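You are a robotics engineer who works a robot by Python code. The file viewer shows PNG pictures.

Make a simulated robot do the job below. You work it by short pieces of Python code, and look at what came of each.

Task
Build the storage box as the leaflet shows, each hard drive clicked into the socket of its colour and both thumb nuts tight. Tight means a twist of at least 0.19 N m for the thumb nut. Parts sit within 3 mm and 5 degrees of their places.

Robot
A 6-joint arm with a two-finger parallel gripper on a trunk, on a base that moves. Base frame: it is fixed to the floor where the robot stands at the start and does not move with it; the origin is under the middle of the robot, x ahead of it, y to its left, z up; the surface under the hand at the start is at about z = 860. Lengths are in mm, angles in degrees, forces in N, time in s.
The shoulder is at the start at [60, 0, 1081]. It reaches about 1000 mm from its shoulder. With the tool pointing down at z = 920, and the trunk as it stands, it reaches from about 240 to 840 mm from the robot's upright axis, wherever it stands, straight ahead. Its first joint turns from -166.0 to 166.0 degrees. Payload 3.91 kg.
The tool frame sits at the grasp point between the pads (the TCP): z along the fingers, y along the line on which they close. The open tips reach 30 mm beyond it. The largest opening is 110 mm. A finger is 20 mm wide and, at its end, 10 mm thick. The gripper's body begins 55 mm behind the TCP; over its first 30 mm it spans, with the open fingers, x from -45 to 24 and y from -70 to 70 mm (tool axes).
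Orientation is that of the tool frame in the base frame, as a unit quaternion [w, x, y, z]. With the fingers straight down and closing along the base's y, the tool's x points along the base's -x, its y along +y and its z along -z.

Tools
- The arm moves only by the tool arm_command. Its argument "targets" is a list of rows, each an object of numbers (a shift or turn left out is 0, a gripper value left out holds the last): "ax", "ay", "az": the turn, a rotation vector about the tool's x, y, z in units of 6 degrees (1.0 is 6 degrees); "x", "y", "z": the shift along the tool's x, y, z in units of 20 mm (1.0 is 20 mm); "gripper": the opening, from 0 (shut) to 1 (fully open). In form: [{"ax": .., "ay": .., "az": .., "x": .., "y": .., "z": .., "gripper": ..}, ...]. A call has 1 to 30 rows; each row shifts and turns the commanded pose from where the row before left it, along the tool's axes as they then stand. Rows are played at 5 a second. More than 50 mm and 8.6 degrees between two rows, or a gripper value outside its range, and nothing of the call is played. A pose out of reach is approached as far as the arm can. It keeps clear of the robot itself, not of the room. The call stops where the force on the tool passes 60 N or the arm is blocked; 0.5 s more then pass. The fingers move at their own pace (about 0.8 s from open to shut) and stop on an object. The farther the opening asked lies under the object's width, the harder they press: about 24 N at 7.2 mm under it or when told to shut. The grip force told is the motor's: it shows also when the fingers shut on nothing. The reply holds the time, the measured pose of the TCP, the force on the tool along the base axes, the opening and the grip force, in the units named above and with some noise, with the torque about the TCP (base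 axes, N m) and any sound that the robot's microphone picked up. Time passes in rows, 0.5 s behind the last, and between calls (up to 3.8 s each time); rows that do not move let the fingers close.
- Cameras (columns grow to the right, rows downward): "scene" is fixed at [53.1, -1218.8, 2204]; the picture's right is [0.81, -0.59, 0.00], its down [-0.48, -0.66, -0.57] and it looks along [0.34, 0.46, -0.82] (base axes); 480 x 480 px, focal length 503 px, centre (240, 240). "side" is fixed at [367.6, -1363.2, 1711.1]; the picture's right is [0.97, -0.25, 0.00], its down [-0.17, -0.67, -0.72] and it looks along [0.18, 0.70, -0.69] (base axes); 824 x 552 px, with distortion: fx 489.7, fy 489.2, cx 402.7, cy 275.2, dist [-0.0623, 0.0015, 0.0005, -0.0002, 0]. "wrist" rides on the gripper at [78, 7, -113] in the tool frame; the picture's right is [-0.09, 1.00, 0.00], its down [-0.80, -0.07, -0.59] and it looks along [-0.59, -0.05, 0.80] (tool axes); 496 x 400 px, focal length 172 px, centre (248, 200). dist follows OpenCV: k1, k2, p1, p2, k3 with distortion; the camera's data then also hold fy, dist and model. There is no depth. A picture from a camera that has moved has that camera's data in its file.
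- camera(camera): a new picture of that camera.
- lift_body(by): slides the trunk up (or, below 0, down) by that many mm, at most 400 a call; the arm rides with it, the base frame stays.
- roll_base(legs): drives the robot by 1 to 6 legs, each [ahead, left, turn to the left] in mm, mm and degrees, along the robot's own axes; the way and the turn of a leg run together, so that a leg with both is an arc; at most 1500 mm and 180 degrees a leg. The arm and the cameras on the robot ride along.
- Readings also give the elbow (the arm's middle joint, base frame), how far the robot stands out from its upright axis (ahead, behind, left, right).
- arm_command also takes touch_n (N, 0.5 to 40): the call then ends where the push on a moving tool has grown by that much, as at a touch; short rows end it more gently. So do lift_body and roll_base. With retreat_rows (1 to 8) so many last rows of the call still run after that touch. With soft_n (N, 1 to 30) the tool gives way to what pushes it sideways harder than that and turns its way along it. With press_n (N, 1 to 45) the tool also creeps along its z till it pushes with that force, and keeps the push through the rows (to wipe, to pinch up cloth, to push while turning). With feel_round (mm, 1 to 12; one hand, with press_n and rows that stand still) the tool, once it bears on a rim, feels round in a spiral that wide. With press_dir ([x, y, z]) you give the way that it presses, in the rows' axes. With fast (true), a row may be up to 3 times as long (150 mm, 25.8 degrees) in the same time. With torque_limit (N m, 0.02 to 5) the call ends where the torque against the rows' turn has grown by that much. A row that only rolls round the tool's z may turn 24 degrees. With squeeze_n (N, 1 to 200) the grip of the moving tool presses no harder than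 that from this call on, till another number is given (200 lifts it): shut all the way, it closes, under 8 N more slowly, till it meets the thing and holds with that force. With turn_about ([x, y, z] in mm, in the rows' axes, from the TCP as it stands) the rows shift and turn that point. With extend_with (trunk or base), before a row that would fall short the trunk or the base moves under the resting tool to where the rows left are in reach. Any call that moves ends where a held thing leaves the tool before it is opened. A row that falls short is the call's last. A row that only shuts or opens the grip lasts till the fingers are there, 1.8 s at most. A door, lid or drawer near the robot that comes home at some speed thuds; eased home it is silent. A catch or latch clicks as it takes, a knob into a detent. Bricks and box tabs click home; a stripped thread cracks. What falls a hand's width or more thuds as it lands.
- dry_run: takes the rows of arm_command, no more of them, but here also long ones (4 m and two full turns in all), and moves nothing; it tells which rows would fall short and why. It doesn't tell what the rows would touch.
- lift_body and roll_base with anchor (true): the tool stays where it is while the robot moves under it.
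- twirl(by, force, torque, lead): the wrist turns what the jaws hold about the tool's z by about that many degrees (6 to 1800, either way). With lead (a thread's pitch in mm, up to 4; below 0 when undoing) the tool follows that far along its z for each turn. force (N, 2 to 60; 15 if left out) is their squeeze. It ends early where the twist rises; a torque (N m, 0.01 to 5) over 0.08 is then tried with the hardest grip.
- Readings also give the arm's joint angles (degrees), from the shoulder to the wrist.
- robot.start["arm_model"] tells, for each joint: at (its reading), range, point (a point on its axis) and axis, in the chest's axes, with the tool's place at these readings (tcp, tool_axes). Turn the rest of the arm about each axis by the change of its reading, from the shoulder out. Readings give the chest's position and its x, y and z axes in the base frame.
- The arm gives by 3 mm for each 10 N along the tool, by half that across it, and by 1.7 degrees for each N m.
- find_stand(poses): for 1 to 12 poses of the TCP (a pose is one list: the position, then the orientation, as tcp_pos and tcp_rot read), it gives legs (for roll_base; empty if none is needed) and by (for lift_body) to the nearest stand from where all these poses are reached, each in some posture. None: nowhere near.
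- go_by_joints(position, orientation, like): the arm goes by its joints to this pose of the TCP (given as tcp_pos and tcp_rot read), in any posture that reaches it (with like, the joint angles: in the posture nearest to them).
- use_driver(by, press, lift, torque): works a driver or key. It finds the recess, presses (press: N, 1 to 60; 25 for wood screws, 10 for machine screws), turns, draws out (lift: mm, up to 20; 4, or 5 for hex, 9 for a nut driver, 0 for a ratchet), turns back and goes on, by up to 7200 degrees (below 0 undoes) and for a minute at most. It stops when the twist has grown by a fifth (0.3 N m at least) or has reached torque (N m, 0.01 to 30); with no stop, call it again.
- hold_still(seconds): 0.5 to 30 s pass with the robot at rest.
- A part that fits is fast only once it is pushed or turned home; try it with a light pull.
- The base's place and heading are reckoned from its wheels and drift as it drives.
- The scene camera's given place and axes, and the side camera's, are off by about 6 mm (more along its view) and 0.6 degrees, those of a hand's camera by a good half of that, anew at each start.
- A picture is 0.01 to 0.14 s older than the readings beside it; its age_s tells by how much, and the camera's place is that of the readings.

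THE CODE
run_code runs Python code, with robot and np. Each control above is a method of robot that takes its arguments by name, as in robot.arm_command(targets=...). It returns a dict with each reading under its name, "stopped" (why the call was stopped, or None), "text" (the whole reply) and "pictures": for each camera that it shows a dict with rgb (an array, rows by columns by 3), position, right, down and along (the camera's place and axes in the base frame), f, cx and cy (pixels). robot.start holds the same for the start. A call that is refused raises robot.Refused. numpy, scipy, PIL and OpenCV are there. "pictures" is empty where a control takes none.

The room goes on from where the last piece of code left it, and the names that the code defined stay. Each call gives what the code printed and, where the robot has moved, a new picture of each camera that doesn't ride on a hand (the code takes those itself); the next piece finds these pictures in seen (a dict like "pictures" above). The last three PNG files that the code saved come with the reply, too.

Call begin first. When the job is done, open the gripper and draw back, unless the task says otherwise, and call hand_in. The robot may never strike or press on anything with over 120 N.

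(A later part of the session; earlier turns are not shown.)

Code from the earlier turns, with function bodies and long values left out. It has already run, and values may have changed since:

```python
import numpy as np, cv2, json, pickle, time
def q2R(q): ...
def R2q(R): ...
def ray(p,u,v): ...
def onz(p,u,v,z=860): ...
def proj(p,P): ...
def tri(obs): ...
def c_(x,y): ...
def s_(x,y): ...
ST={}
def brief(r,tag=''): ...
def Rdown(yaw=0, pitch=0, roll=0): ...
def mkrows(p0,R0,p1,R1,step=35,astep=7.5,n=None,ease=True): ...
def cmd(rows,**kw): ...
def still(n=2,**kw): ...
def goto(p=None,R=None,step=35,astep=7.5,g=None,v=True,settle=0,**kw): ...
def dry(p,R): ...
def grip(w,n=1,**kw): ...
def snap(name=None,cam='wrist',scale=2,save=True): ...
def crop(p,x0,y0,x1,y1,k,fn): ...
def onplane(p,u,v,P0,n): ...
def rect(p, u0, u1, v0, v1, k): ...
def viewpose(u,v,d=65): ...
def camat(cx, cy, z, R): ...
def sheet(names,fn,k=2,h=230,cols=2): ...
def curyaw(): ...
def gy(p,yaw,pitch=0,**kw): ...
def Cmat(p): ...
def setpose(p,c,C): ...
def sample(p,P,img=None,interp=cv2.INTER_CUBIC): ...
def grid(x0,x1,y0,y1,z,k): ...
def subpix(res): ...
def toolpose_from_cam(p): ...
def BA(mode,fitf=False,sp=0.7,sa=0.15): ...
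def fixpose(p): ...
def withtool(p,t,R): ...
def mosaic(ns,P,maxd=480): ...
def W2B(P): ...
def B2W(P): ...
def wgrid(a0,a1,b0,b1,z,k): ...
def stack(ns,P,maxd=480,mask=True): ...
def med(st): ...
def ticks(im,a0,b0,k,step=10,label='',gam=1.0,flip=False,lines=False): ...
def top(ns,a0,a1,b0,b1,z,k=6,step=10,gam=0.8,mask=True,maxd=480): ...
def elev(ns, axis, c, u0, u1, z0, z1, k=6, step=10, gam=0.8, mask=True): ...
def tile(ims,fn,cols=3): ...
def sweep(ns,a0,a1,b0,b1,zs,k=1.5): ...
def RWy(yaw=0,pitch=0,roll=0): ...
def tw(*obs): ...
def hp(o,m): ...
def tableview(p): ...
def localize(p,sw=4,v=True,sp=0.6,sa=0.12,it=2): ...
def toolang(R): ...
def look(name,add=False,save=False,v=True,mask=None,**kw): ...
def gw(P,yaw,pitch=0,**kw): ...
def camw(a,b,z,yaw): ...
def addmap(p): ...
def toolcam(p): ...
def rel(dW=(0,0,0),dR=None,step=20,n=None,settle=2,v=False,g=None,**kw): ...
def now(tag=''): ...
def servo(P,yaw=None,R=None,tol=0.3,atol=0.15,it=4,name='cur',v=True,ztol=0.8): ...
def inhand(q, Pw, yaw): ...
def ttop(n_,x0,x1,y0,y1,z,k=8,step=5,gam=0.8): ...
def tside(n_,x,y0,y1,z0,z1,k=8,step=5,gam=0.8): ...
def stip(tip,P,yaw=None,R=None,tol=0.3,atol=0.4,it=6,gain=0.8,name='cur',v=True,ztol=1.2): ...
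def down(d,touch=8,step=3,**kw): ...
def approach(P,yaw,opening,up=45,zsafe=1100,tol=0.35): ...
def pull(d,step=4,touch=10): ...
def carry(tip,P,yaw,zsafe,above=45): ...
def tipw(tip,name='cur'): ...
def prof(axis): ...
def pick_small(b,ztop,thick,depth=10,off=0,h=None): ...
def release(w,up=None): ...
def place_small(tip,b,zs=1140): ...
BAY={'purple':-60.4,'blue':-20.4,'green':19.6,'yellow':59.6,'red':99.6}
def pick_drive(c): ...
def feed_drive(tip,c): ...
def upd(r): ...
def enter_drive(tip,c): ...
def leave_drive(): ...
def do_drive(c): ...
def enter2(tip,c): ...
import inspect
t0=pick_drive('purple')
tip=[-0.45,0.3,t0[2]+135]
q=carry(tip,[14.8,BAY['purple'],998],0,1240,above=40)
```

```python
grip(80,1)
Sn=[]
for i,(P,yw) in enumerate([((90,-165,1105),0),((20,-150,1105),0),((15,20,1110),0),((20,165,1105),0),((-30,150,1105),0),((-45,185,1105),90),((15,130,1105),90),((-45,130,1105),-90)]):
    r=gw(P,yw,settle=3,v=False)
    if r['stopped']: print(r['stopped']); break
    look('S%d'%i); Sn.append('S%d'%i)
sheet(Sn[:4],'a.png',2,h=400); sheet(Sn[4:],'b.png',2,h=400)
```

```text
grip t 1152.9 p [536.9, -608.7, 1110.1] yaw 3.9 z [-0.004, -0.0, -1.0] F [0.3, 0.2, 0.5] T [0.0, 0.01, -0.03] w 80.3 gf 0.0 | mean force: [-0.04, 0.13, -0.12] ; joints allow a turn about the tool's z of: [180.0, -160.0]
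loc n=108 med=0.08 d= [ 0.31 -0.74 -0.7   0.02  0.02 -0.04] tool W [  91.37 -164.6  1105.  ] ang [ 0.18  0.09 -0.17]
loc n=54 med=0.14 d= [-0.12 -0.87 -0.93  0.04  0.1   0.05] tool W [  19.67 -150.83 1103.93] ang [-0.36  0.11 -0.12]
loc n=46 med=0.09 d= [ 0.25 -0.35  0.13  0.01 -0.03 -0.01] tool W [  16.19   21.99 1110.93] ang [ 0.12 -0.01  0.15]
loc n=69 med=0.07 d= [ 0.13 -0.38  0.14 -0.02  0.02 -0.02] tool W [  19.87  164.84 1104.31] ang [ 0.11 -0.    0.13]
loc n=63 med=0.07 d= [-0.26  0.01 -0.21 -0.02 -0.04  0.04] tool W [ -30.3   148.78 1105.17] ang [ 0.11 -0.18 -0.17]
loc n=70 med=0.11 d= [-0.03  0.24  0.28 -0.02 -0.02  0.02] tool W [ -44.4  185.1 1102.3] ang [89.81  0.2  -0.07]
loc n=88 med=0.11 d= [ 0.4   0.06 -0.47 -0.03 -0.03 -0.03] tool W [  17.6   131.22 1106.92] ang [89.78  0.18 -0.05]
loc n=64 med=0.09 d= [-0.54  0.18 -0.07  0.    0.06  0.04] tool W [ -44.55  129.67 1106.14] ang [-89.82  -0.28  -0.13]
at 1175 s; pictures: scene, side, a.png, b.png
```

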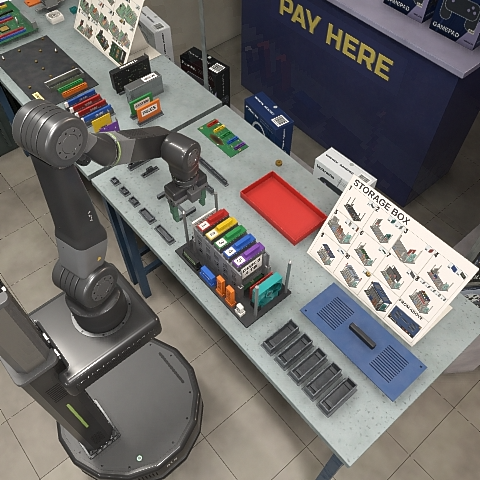

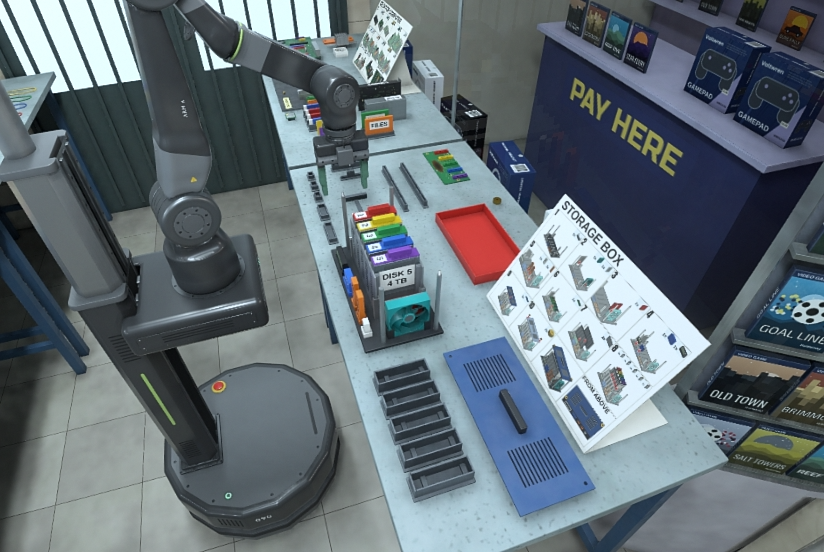

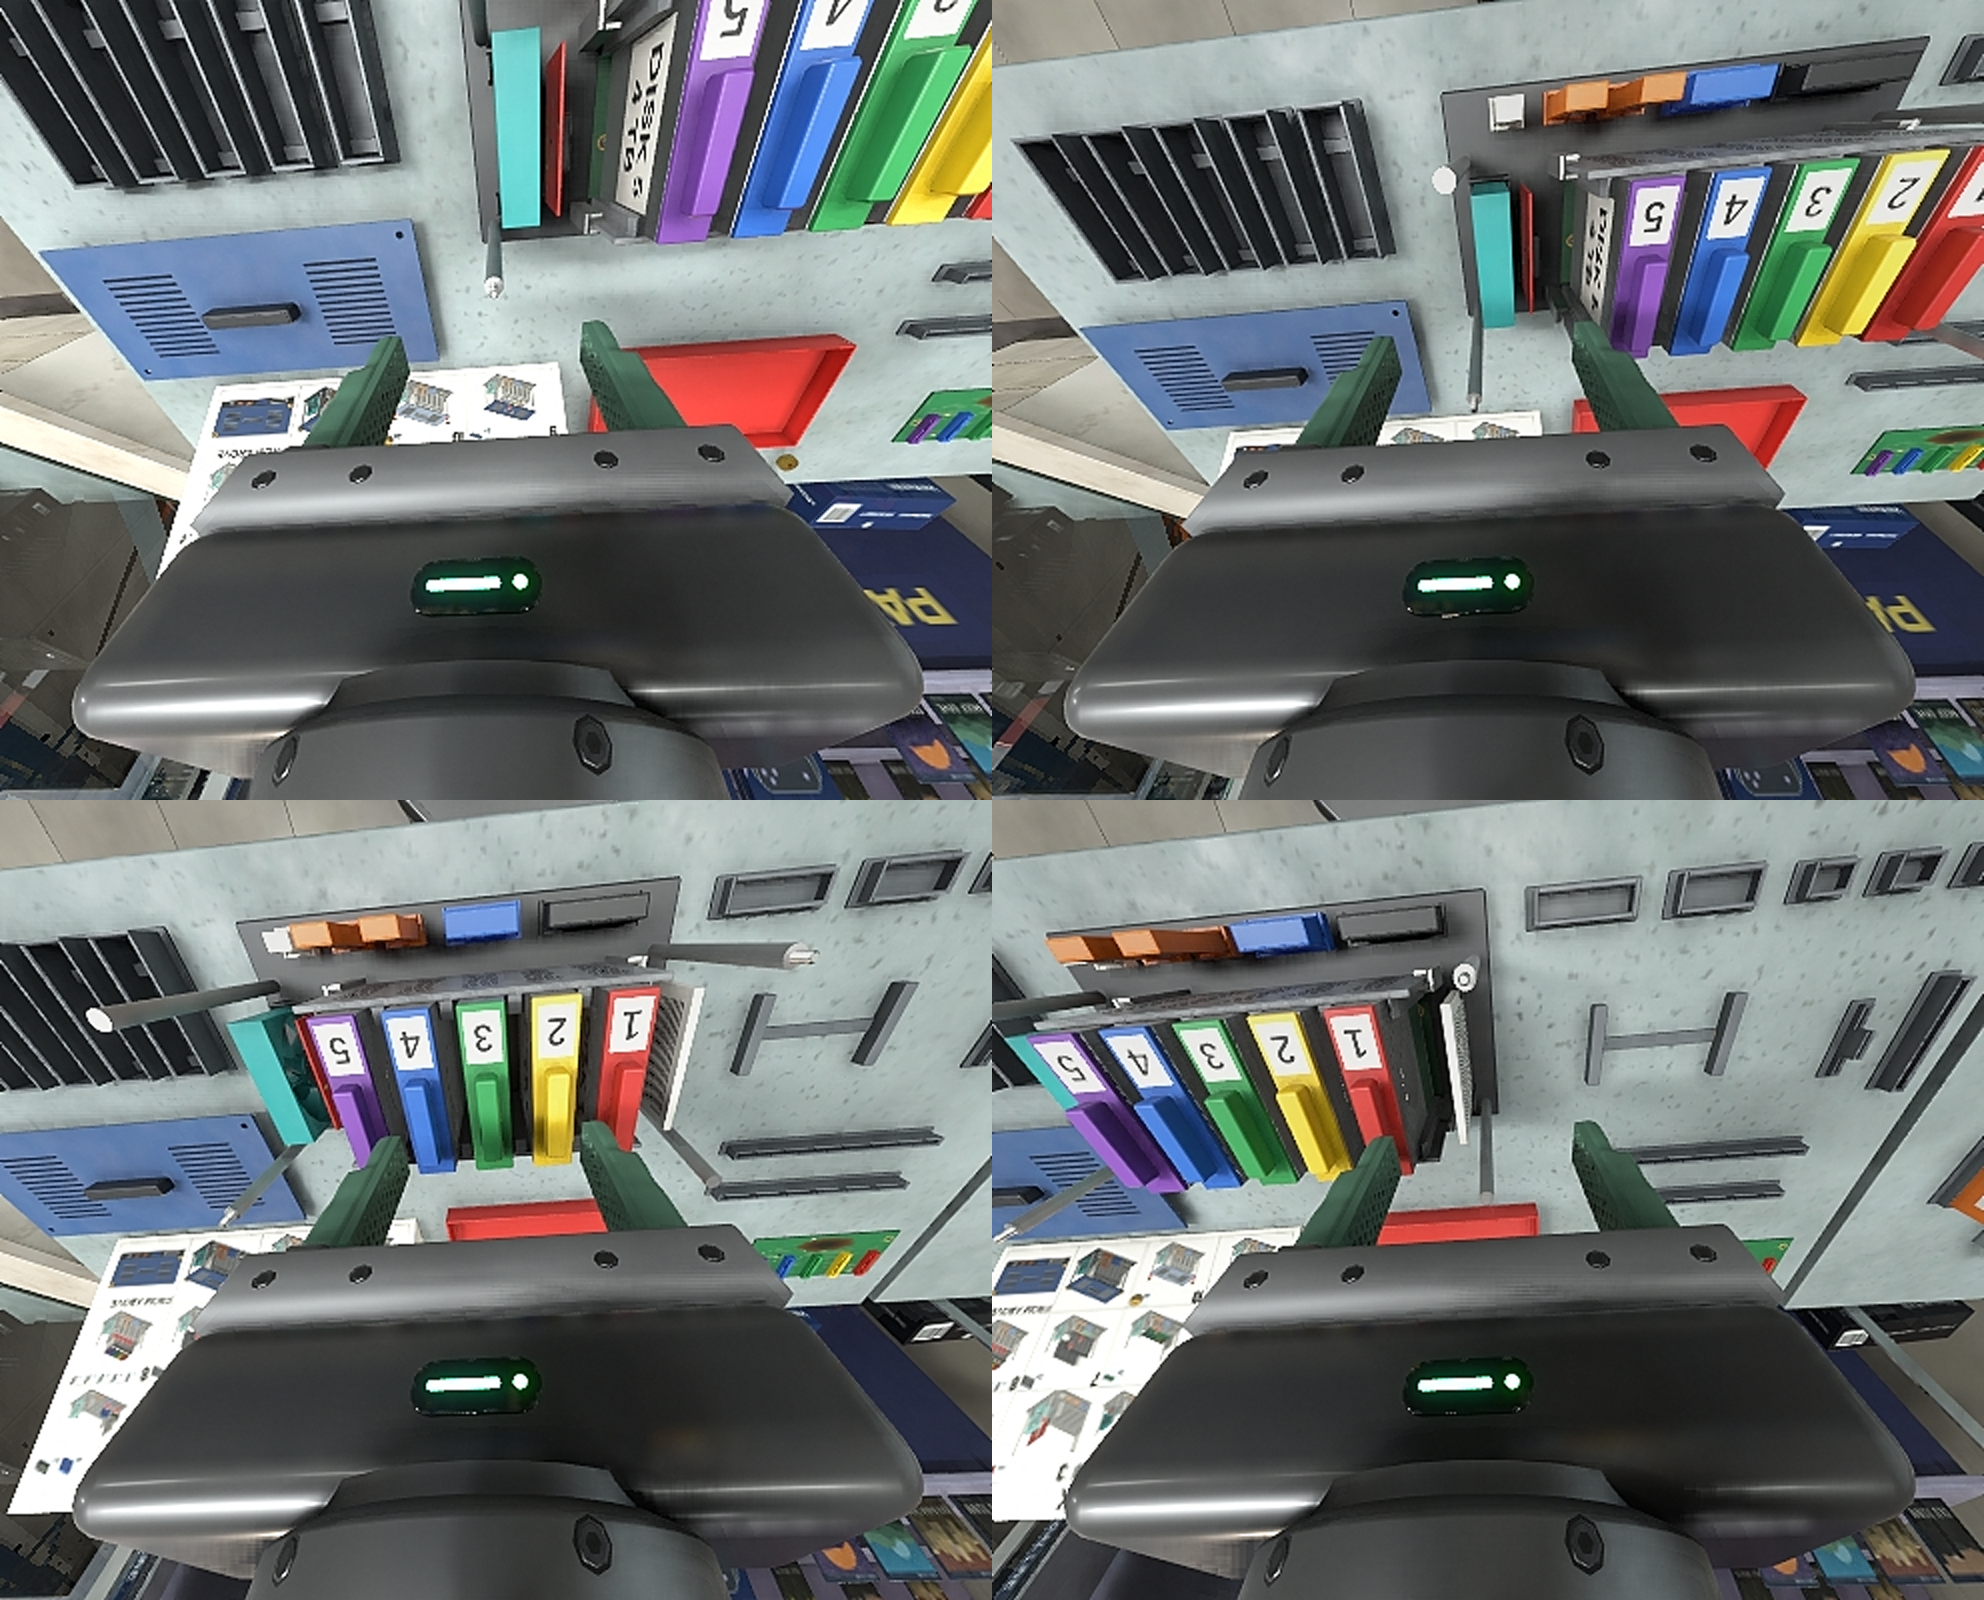

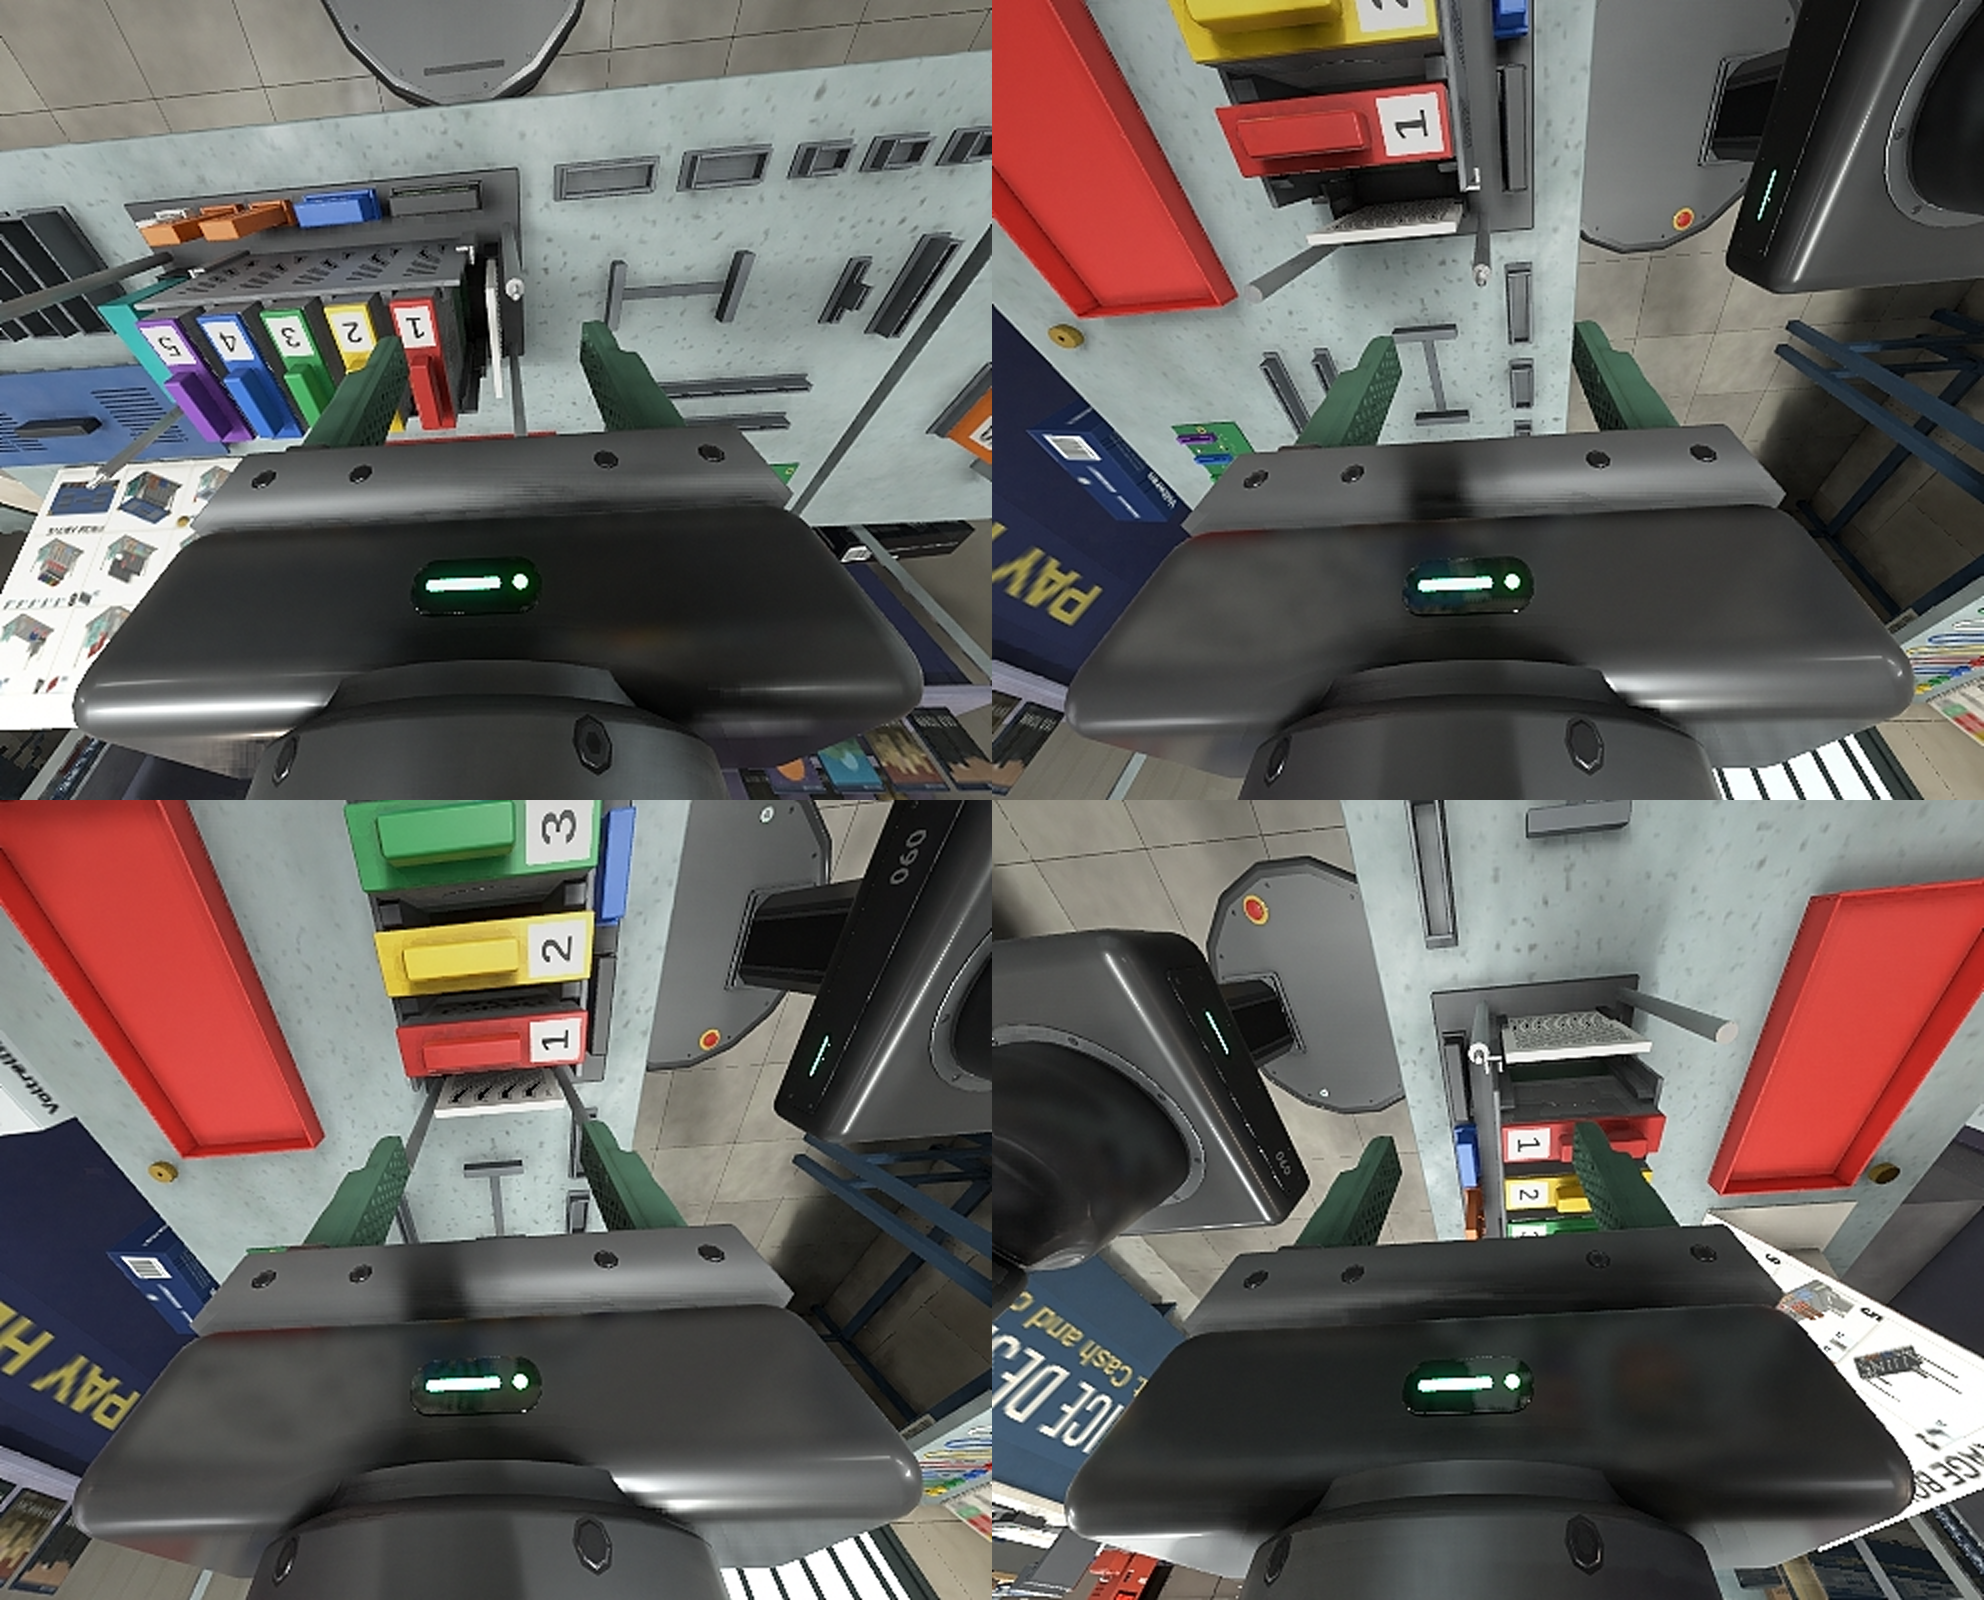

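```python
ims=[]
for n_ in ['S2','S3','S4','S5','S7']:
    ims.append(elev([n_],'a' if n_ in('S2','S3','S4') else 'b',-45.2 if n_ in('S2','S3','S4') else 162,*( (147,177) if n_ in('S2','S3','S4') else (-60,-30)),1020,1065,k=9,step=5))
tile(ims,'a.png',5)
ims=[]
for z in (1036,1050):
    for n_ in ['S2','S3','S4','S5','S7']:
        ims.append(top([n_],-60,-30,147,177,z,k=10,step=5))
tile(ims,'b.png',5)
ims=[]
for z in (1036,1050):
    for n_ in ['S0','S1','S2','S3']:
        ims.append(top([n_],60,90,-177,-147,z,k=10,step=5))
tile(ims,'c.png',4)
```

```text
at 1175 s; pictures: a.png, b.png, c.png
```

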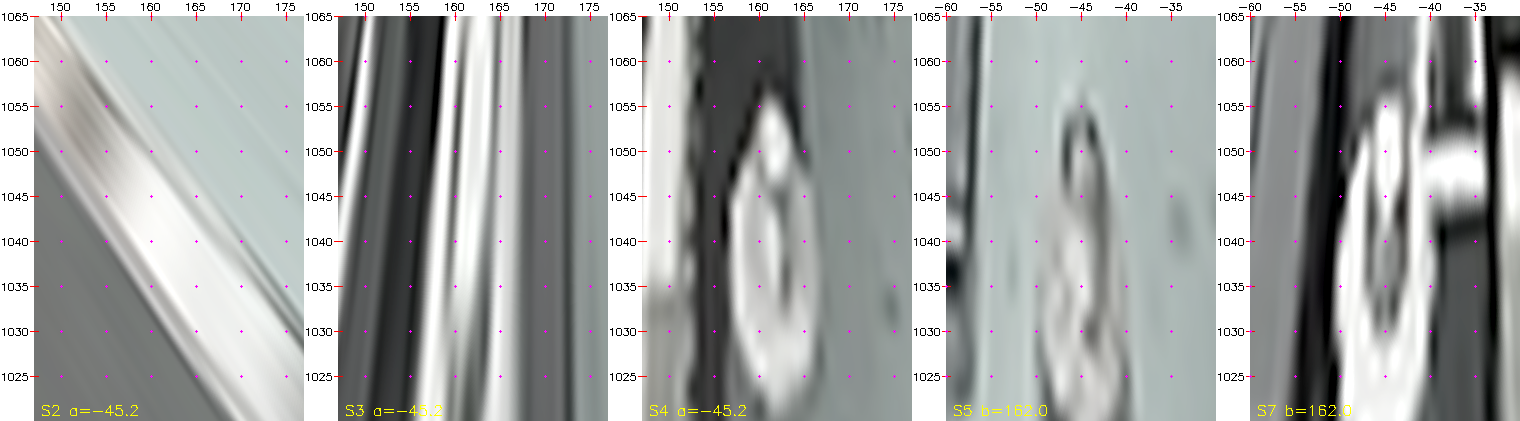

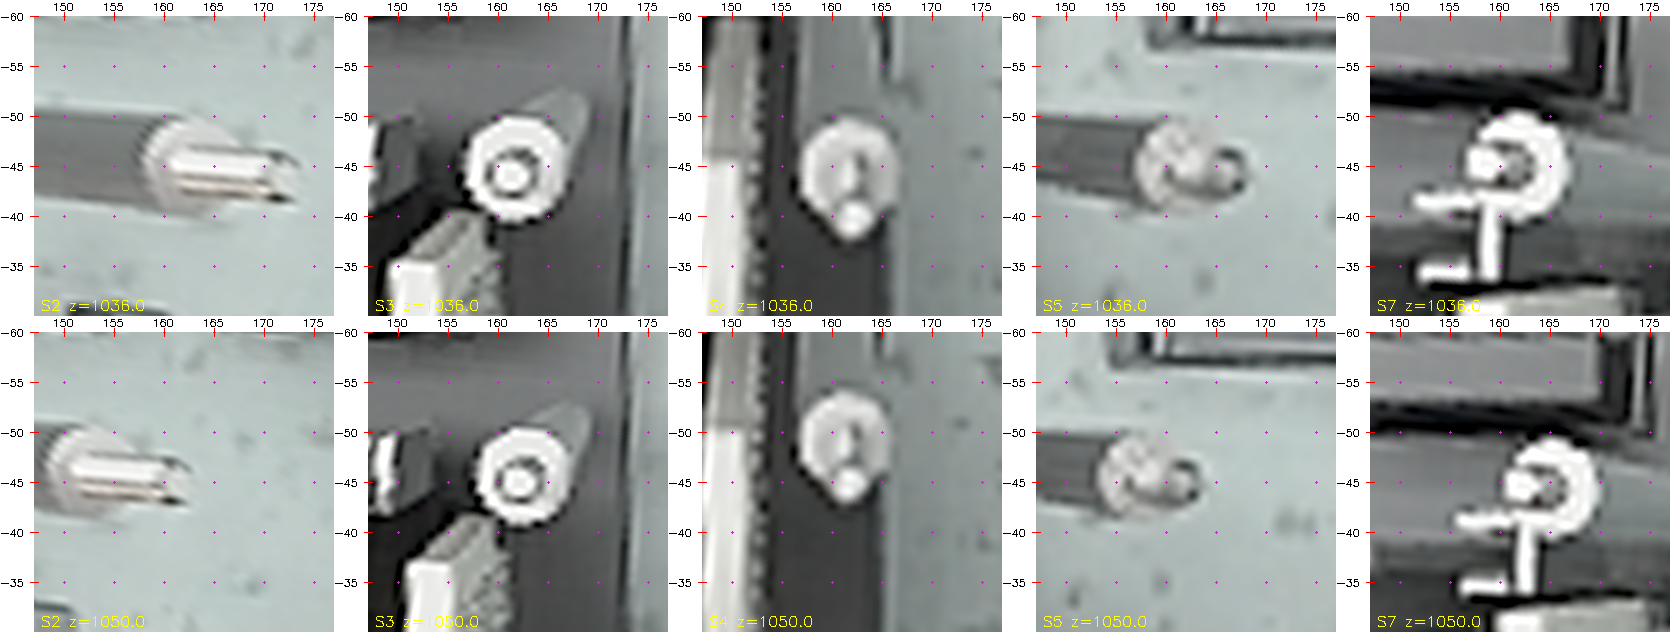

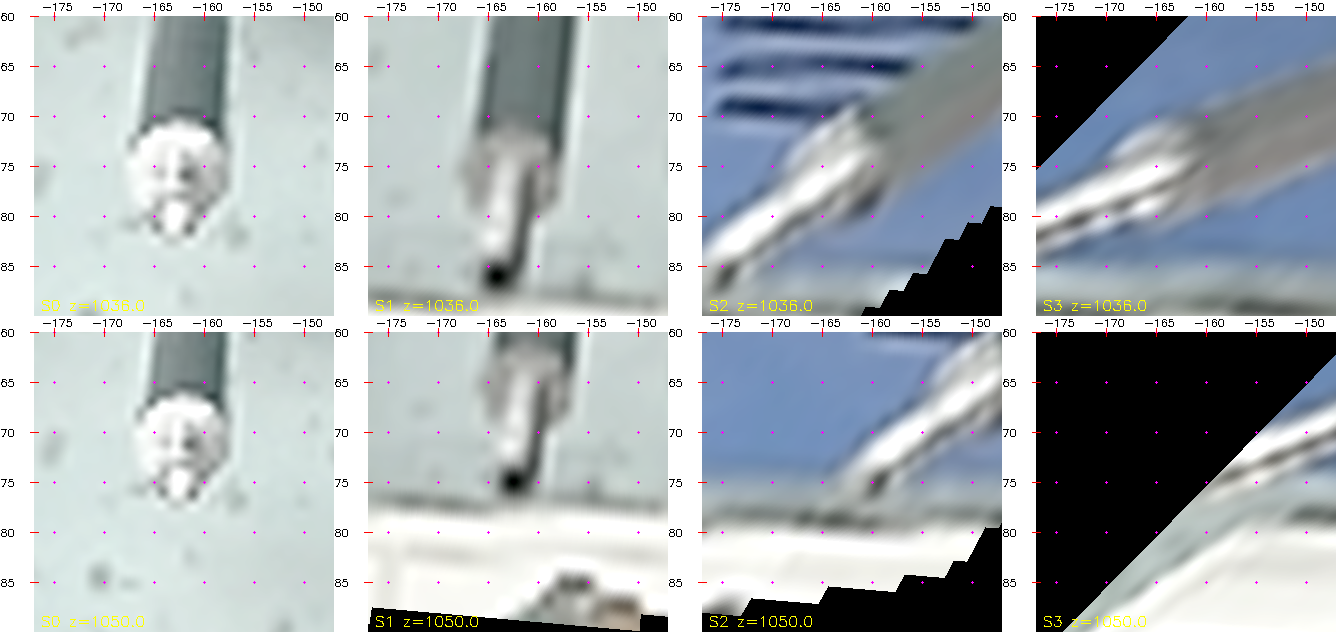

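```python
ims=[top([n_],-45,75,-85,125,1019.7,k=4.5,step=10) for n_ in ['S1','S2','S3','S4']]
tile(ims,'a.png',2)
```

```text
at 1175 s; pictures: a.png
```

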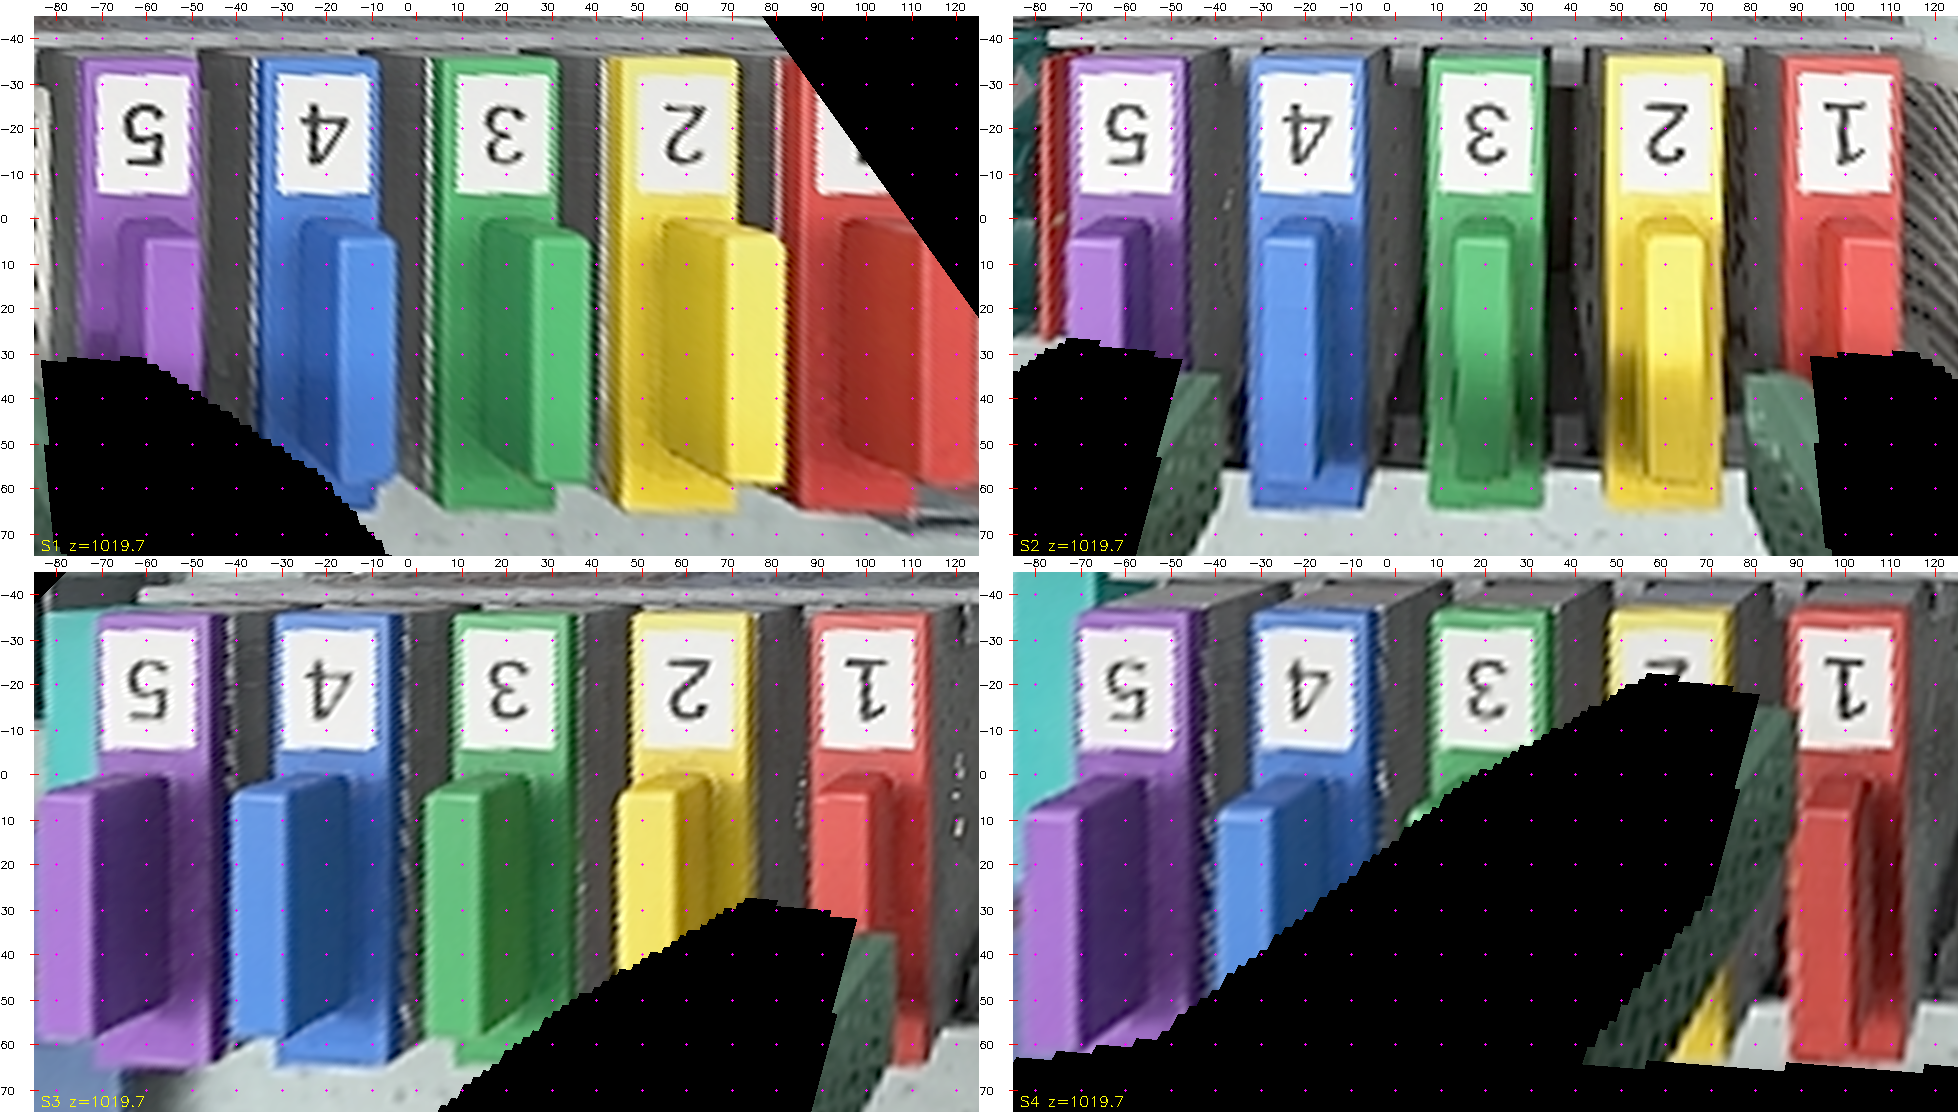

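```python
r=gw((0,100,1120),0,settle=0,v=False); grip(104,1)
r=gw((130,-330,1120),0,settle=0,v=False)
Hn=[]
for i,(P,yw) in enumerate([((135,-300,985),0),((100,-410,975),0),((135,-500,960),0),((135,-410,965),0)]):
    r=gw(P,yw,settle=3,v=False)
    if r['stopped']: print(r['stopped']); break
    look('H%d'%i); Hn.append('H%d'%i)
sheet(Hn,'a.png',2,h=300)
```

```text
grip t 1179.1 p [512.8, -450.4, 1119.7] yaw 3.7 z [-0.002, -0.0, -1.0] F [-0.1, -0.5, -0.2] T [-0.02, 0.02, -0.01] w 104.0 gf 0.0 | mean force: [-0.13, -0.09, -0.06] ; joints allow a turn about the tool's z of: [160.0, -180.0]
loc n=42 med=0.08 d= [-0.14 -0.69 -0.14  0.01  0.02  0.03] tool W [ 134.65 -298.03  984.66] ang [ 0.36  0.22 -0.21]
loc n=53 med=0.08 d= [ 0.6  -0.53 -0.25  0.05 -0.03  0.07] tool W [ 100.9  -410.38  976.15] ang [-0.06  0.08  0.12]
loc n=11 med=0.11 d= [-0.95  0.2  -0.34 -0.01  0.07  0.06] tool W [ 133.65 -498.27  957.5 ] ang [-0.09  0.02  0.12]
loc n=32 med=0.07 d= [-1.02  0.29 -0.73  0.08  0.08  0.03] tool W [ 136.11 -413.41  964.84] ang [-0.05 -0.34 -0.14]
at 1190 s; pictures: scene, side, a.png
```

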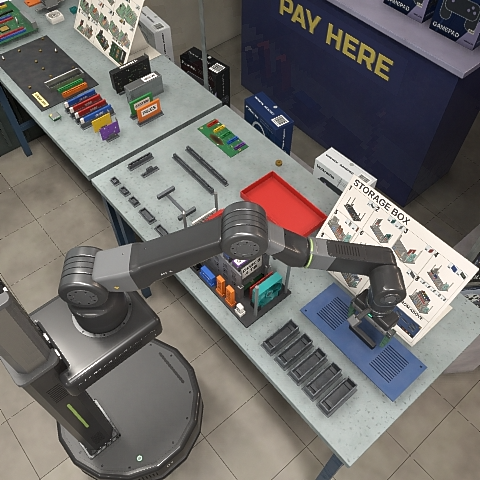

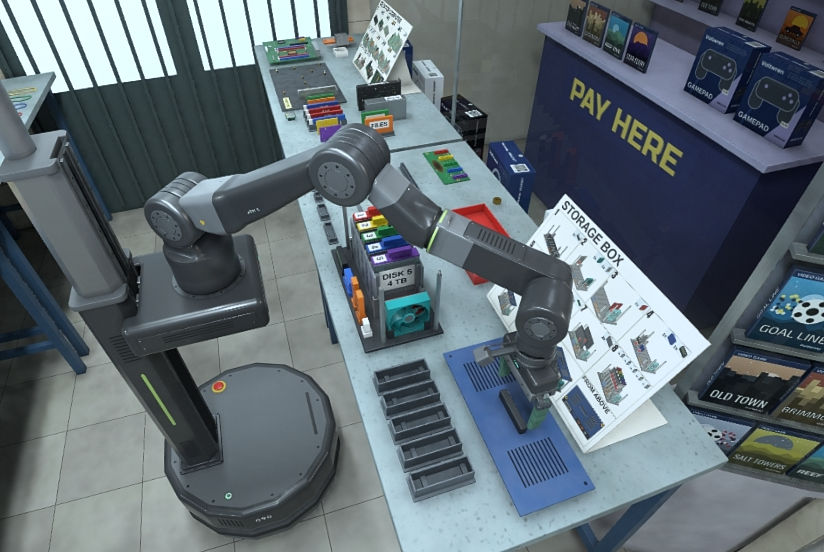

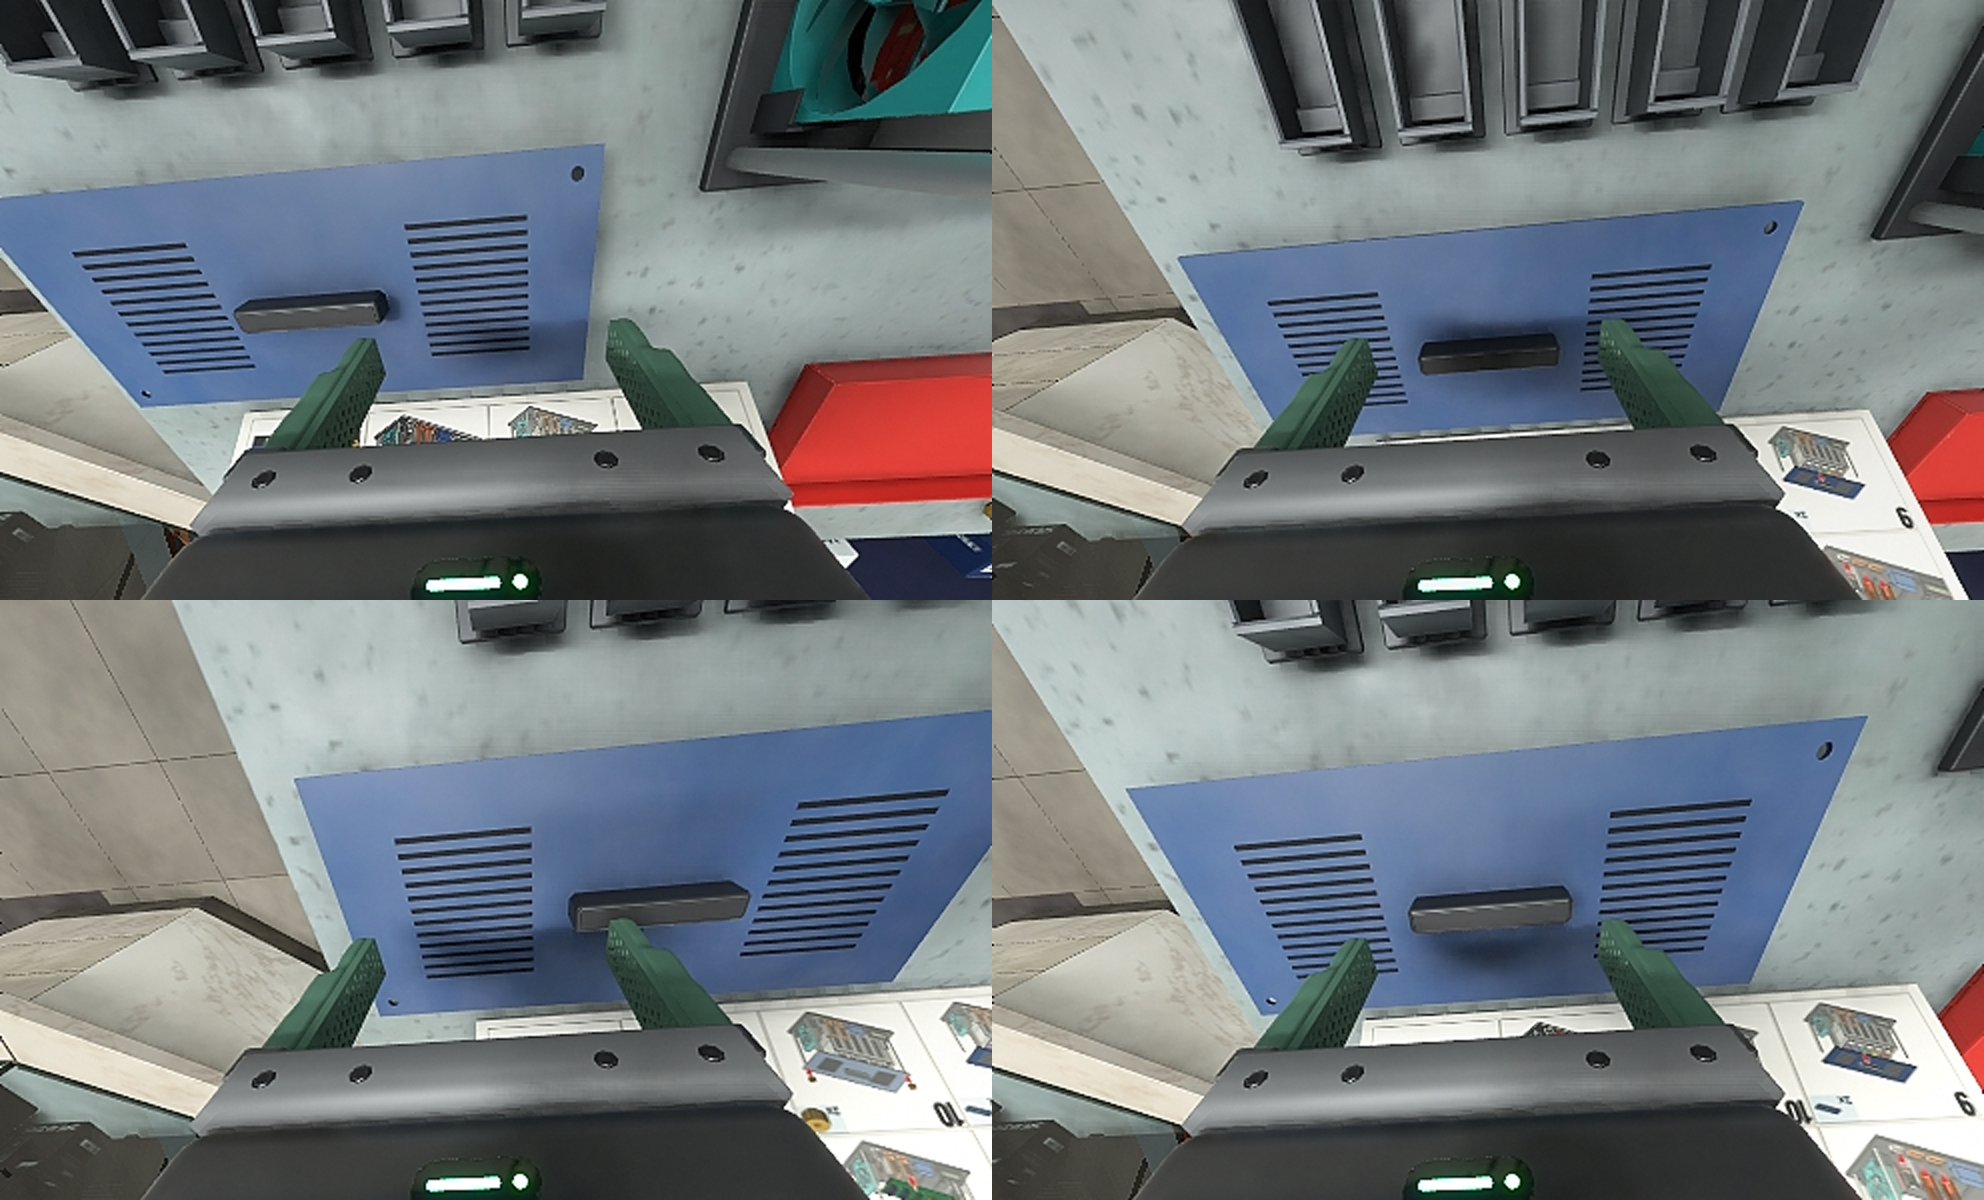

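```python
tile([top([n_],115,155,-465,-355,z,k=4.3,step=10) for z in (880,895,900) for n_ in Hn],'a.png',4)
ims=[top([n_],58,88,-262,-232,880,k=10,step=5) for n_ in ['H0','H1','H3']]+[top([n_],180,210,-590,-560,880,k=10,step=5) for n_ in ['H0','H2','H3']]
tile(ims,'b.png',3)
print(ST.keys()); print(r['text'])
```

```text
dict_keys(['p', 'R', 'r'])
clock: 1190.4
tcp_pos: [683.5, -952.3, 965.1]
tcp_rot: [-0.002, -0.032, 0.999, -0.003]
wrist_force: [-0.1, 1.0, -0.5]
mean force: [-0.16, 0.09, 0.02]
torque: [0.0, -0.02, 0.01]
grip_width: 104.0
gripper_force: 0.0
joint angles: [40.0, 70.9, 0.0, 33.4, -0.4, 75.7, -39.3]
elbow: [444.5, -699.5, 1310.4]
joints allow a turn about the tool's z of: [210.0, -130.0]
trunk travel left (down, up): [-536.0, 4.0]
robot x, y, heading: [72.6, -477.2, 4.3]
stands out: [671.0, 280.0, 280.0, 587.0]
chest position: [71.0, -479.0, 1122.4]
chest axes: [[0.9971, 0.076, -0.0015], [-0.076, 0.9971, 0.0018], [0.0017, -0.0017, 1.0]]
at 1190 s; pictures: b.png
```

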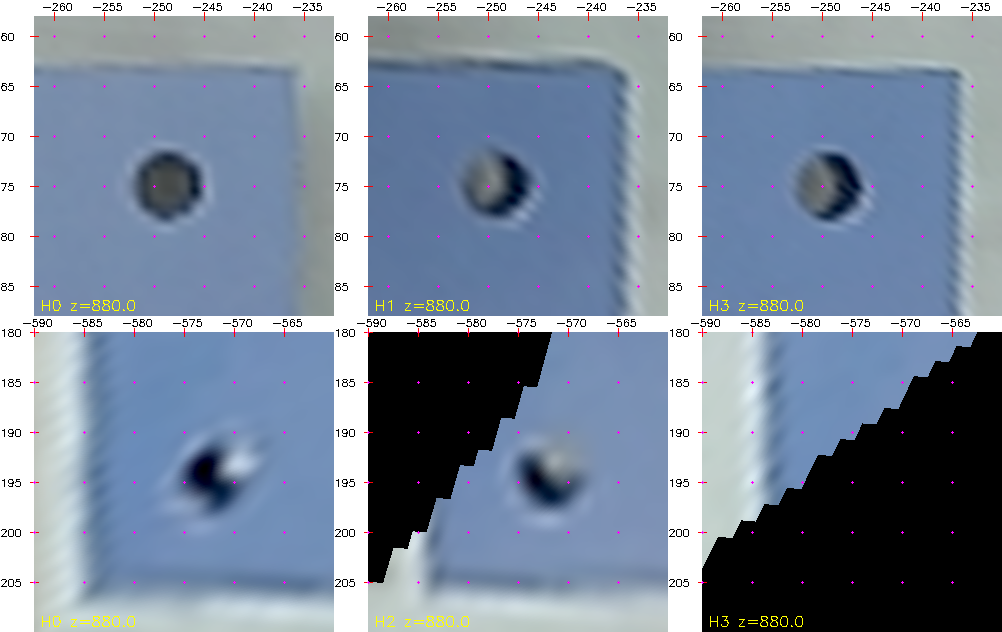

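```python
tile([top([n_],115,155,-465,-355,z,k=4,step=10) for z in (880,894,898,902) for n_ in Hn],'a.png',4)
print(sweep(Hn,85,185,-540,-470,np.arange(872,886,1.)))
```

```text
(880.0, 0.8)
at 1190 s; pictures: a.png
```

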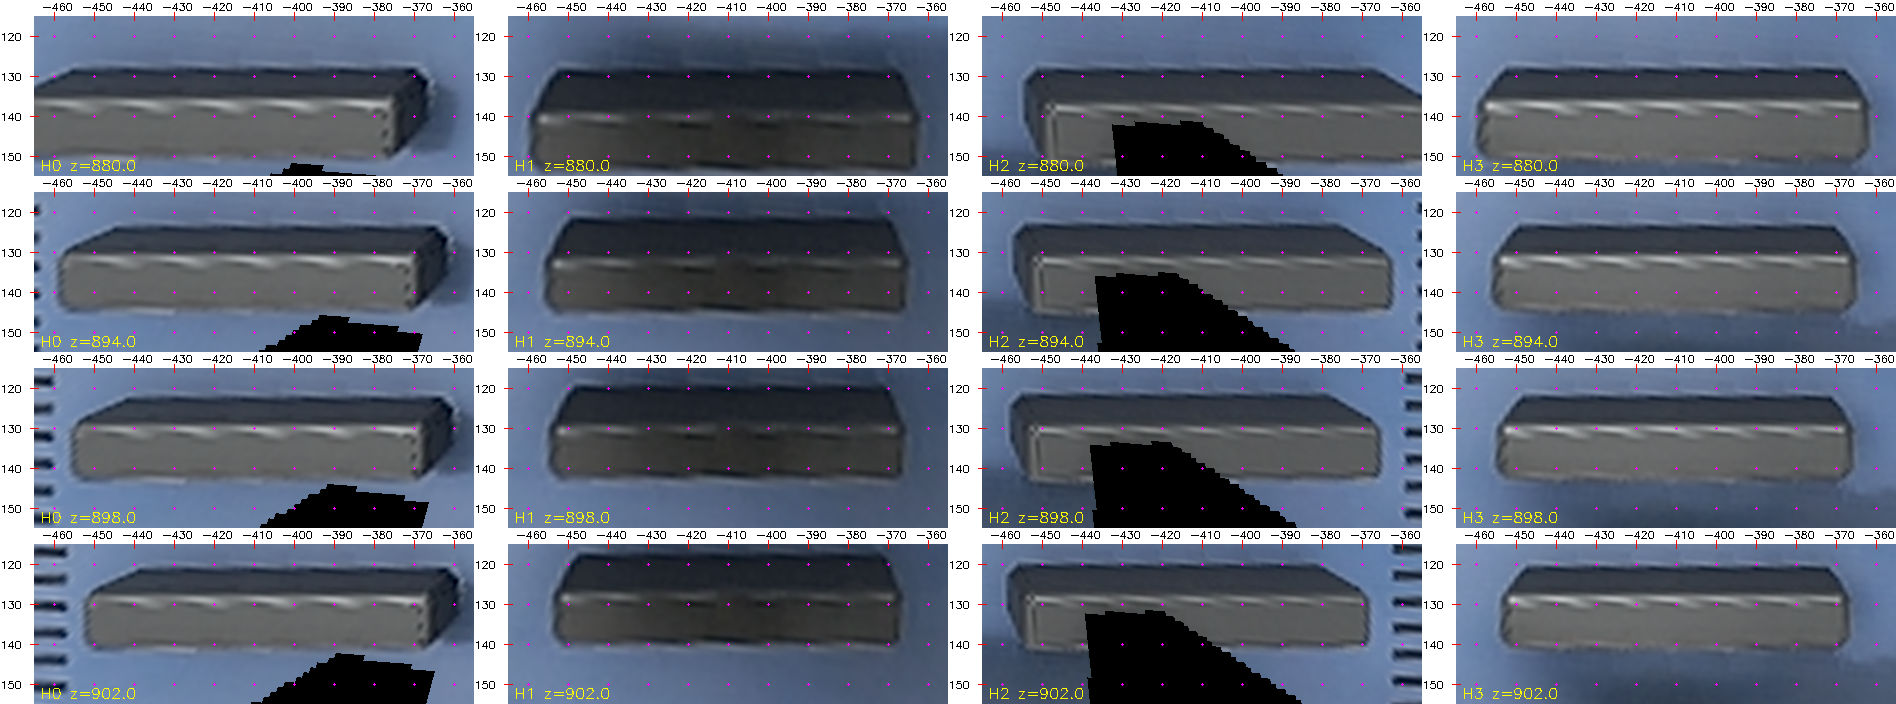

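```python
q=stip([0,0,0],[135,-410.4,940],0,tol=0.5,it=4)
r=down(27.5,touch=5,step=3)
q=stip([0,0,0],[135,-410.4,912.8],0,tol=0.5,it=3,v=True)
if not r['stopped']:
    grip(70,2); q=look('g'); now()
    tile([top(['g'],50,220,-600,-220,880,k=4,step=20,mask=False)],'a.png',1)
    sheet(['g'],'b.png',3,h=260,cols=1)
```

```text
stip n=32 e [ -1.12   2.99 -24.86] ea [ 0.15 -0.34  0.05]
 stip n=28 e [ 0.43 -1.41 -4.94] ea [ 0.2  -0.27  0.05]
 stip n=27 e [ 0.    0.49 -0.76] ea [ 0.18 -0.3   0.05]
down W [ 135.04 -410.23  915.5 ] ang [-0.03 -0.24 -0.34] F [-0.8   0.05  0.  ] T [-0.03  0.    0.01] w 104.0 gf 0.1
 stip n=14 e [-0.38 -0.64 -2.17] ea [ 0.29 -0.27  0.05]
 stip n=14 e [1.07 0.04 0.07] ea [ 0.29 -0.18  0.05]
 stip n=14 e [ 0.11 -0.27  0.3 ] ea [ 0.25 -0.24  0.05]
grip t 1197.0 p [681.4, -949.7, 914.3] yaw 3.8 z [-0.008, -0.002, -1.0] F [-1.3, -0.3, 0.1] T [-0.28, -0.18, -0.04] w 89.4 gf 23.8 | mean force: [-0.06, 0.28, 0.26] ; joints allow a turn about the tool's z of: [210.0, -130.0]
loc n=14 med=0.21 d= [-0.66  0.55  0.09  0.01  0.03 -0.07] tool W [ 135.11 -410.75  913.1 ] ang [-0.08 -0.45 -0.13]
 W [ 135.07 -411.33  914.3 ] ang [-0.03 -0.46 -0.1 ] F [-1.32 -0.21  0.1 ] T [-0.29 -0.16 -0.04] w 89.4 gf 23.8
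at 1197 s; pictures: scene, side, a.png, b.png
```

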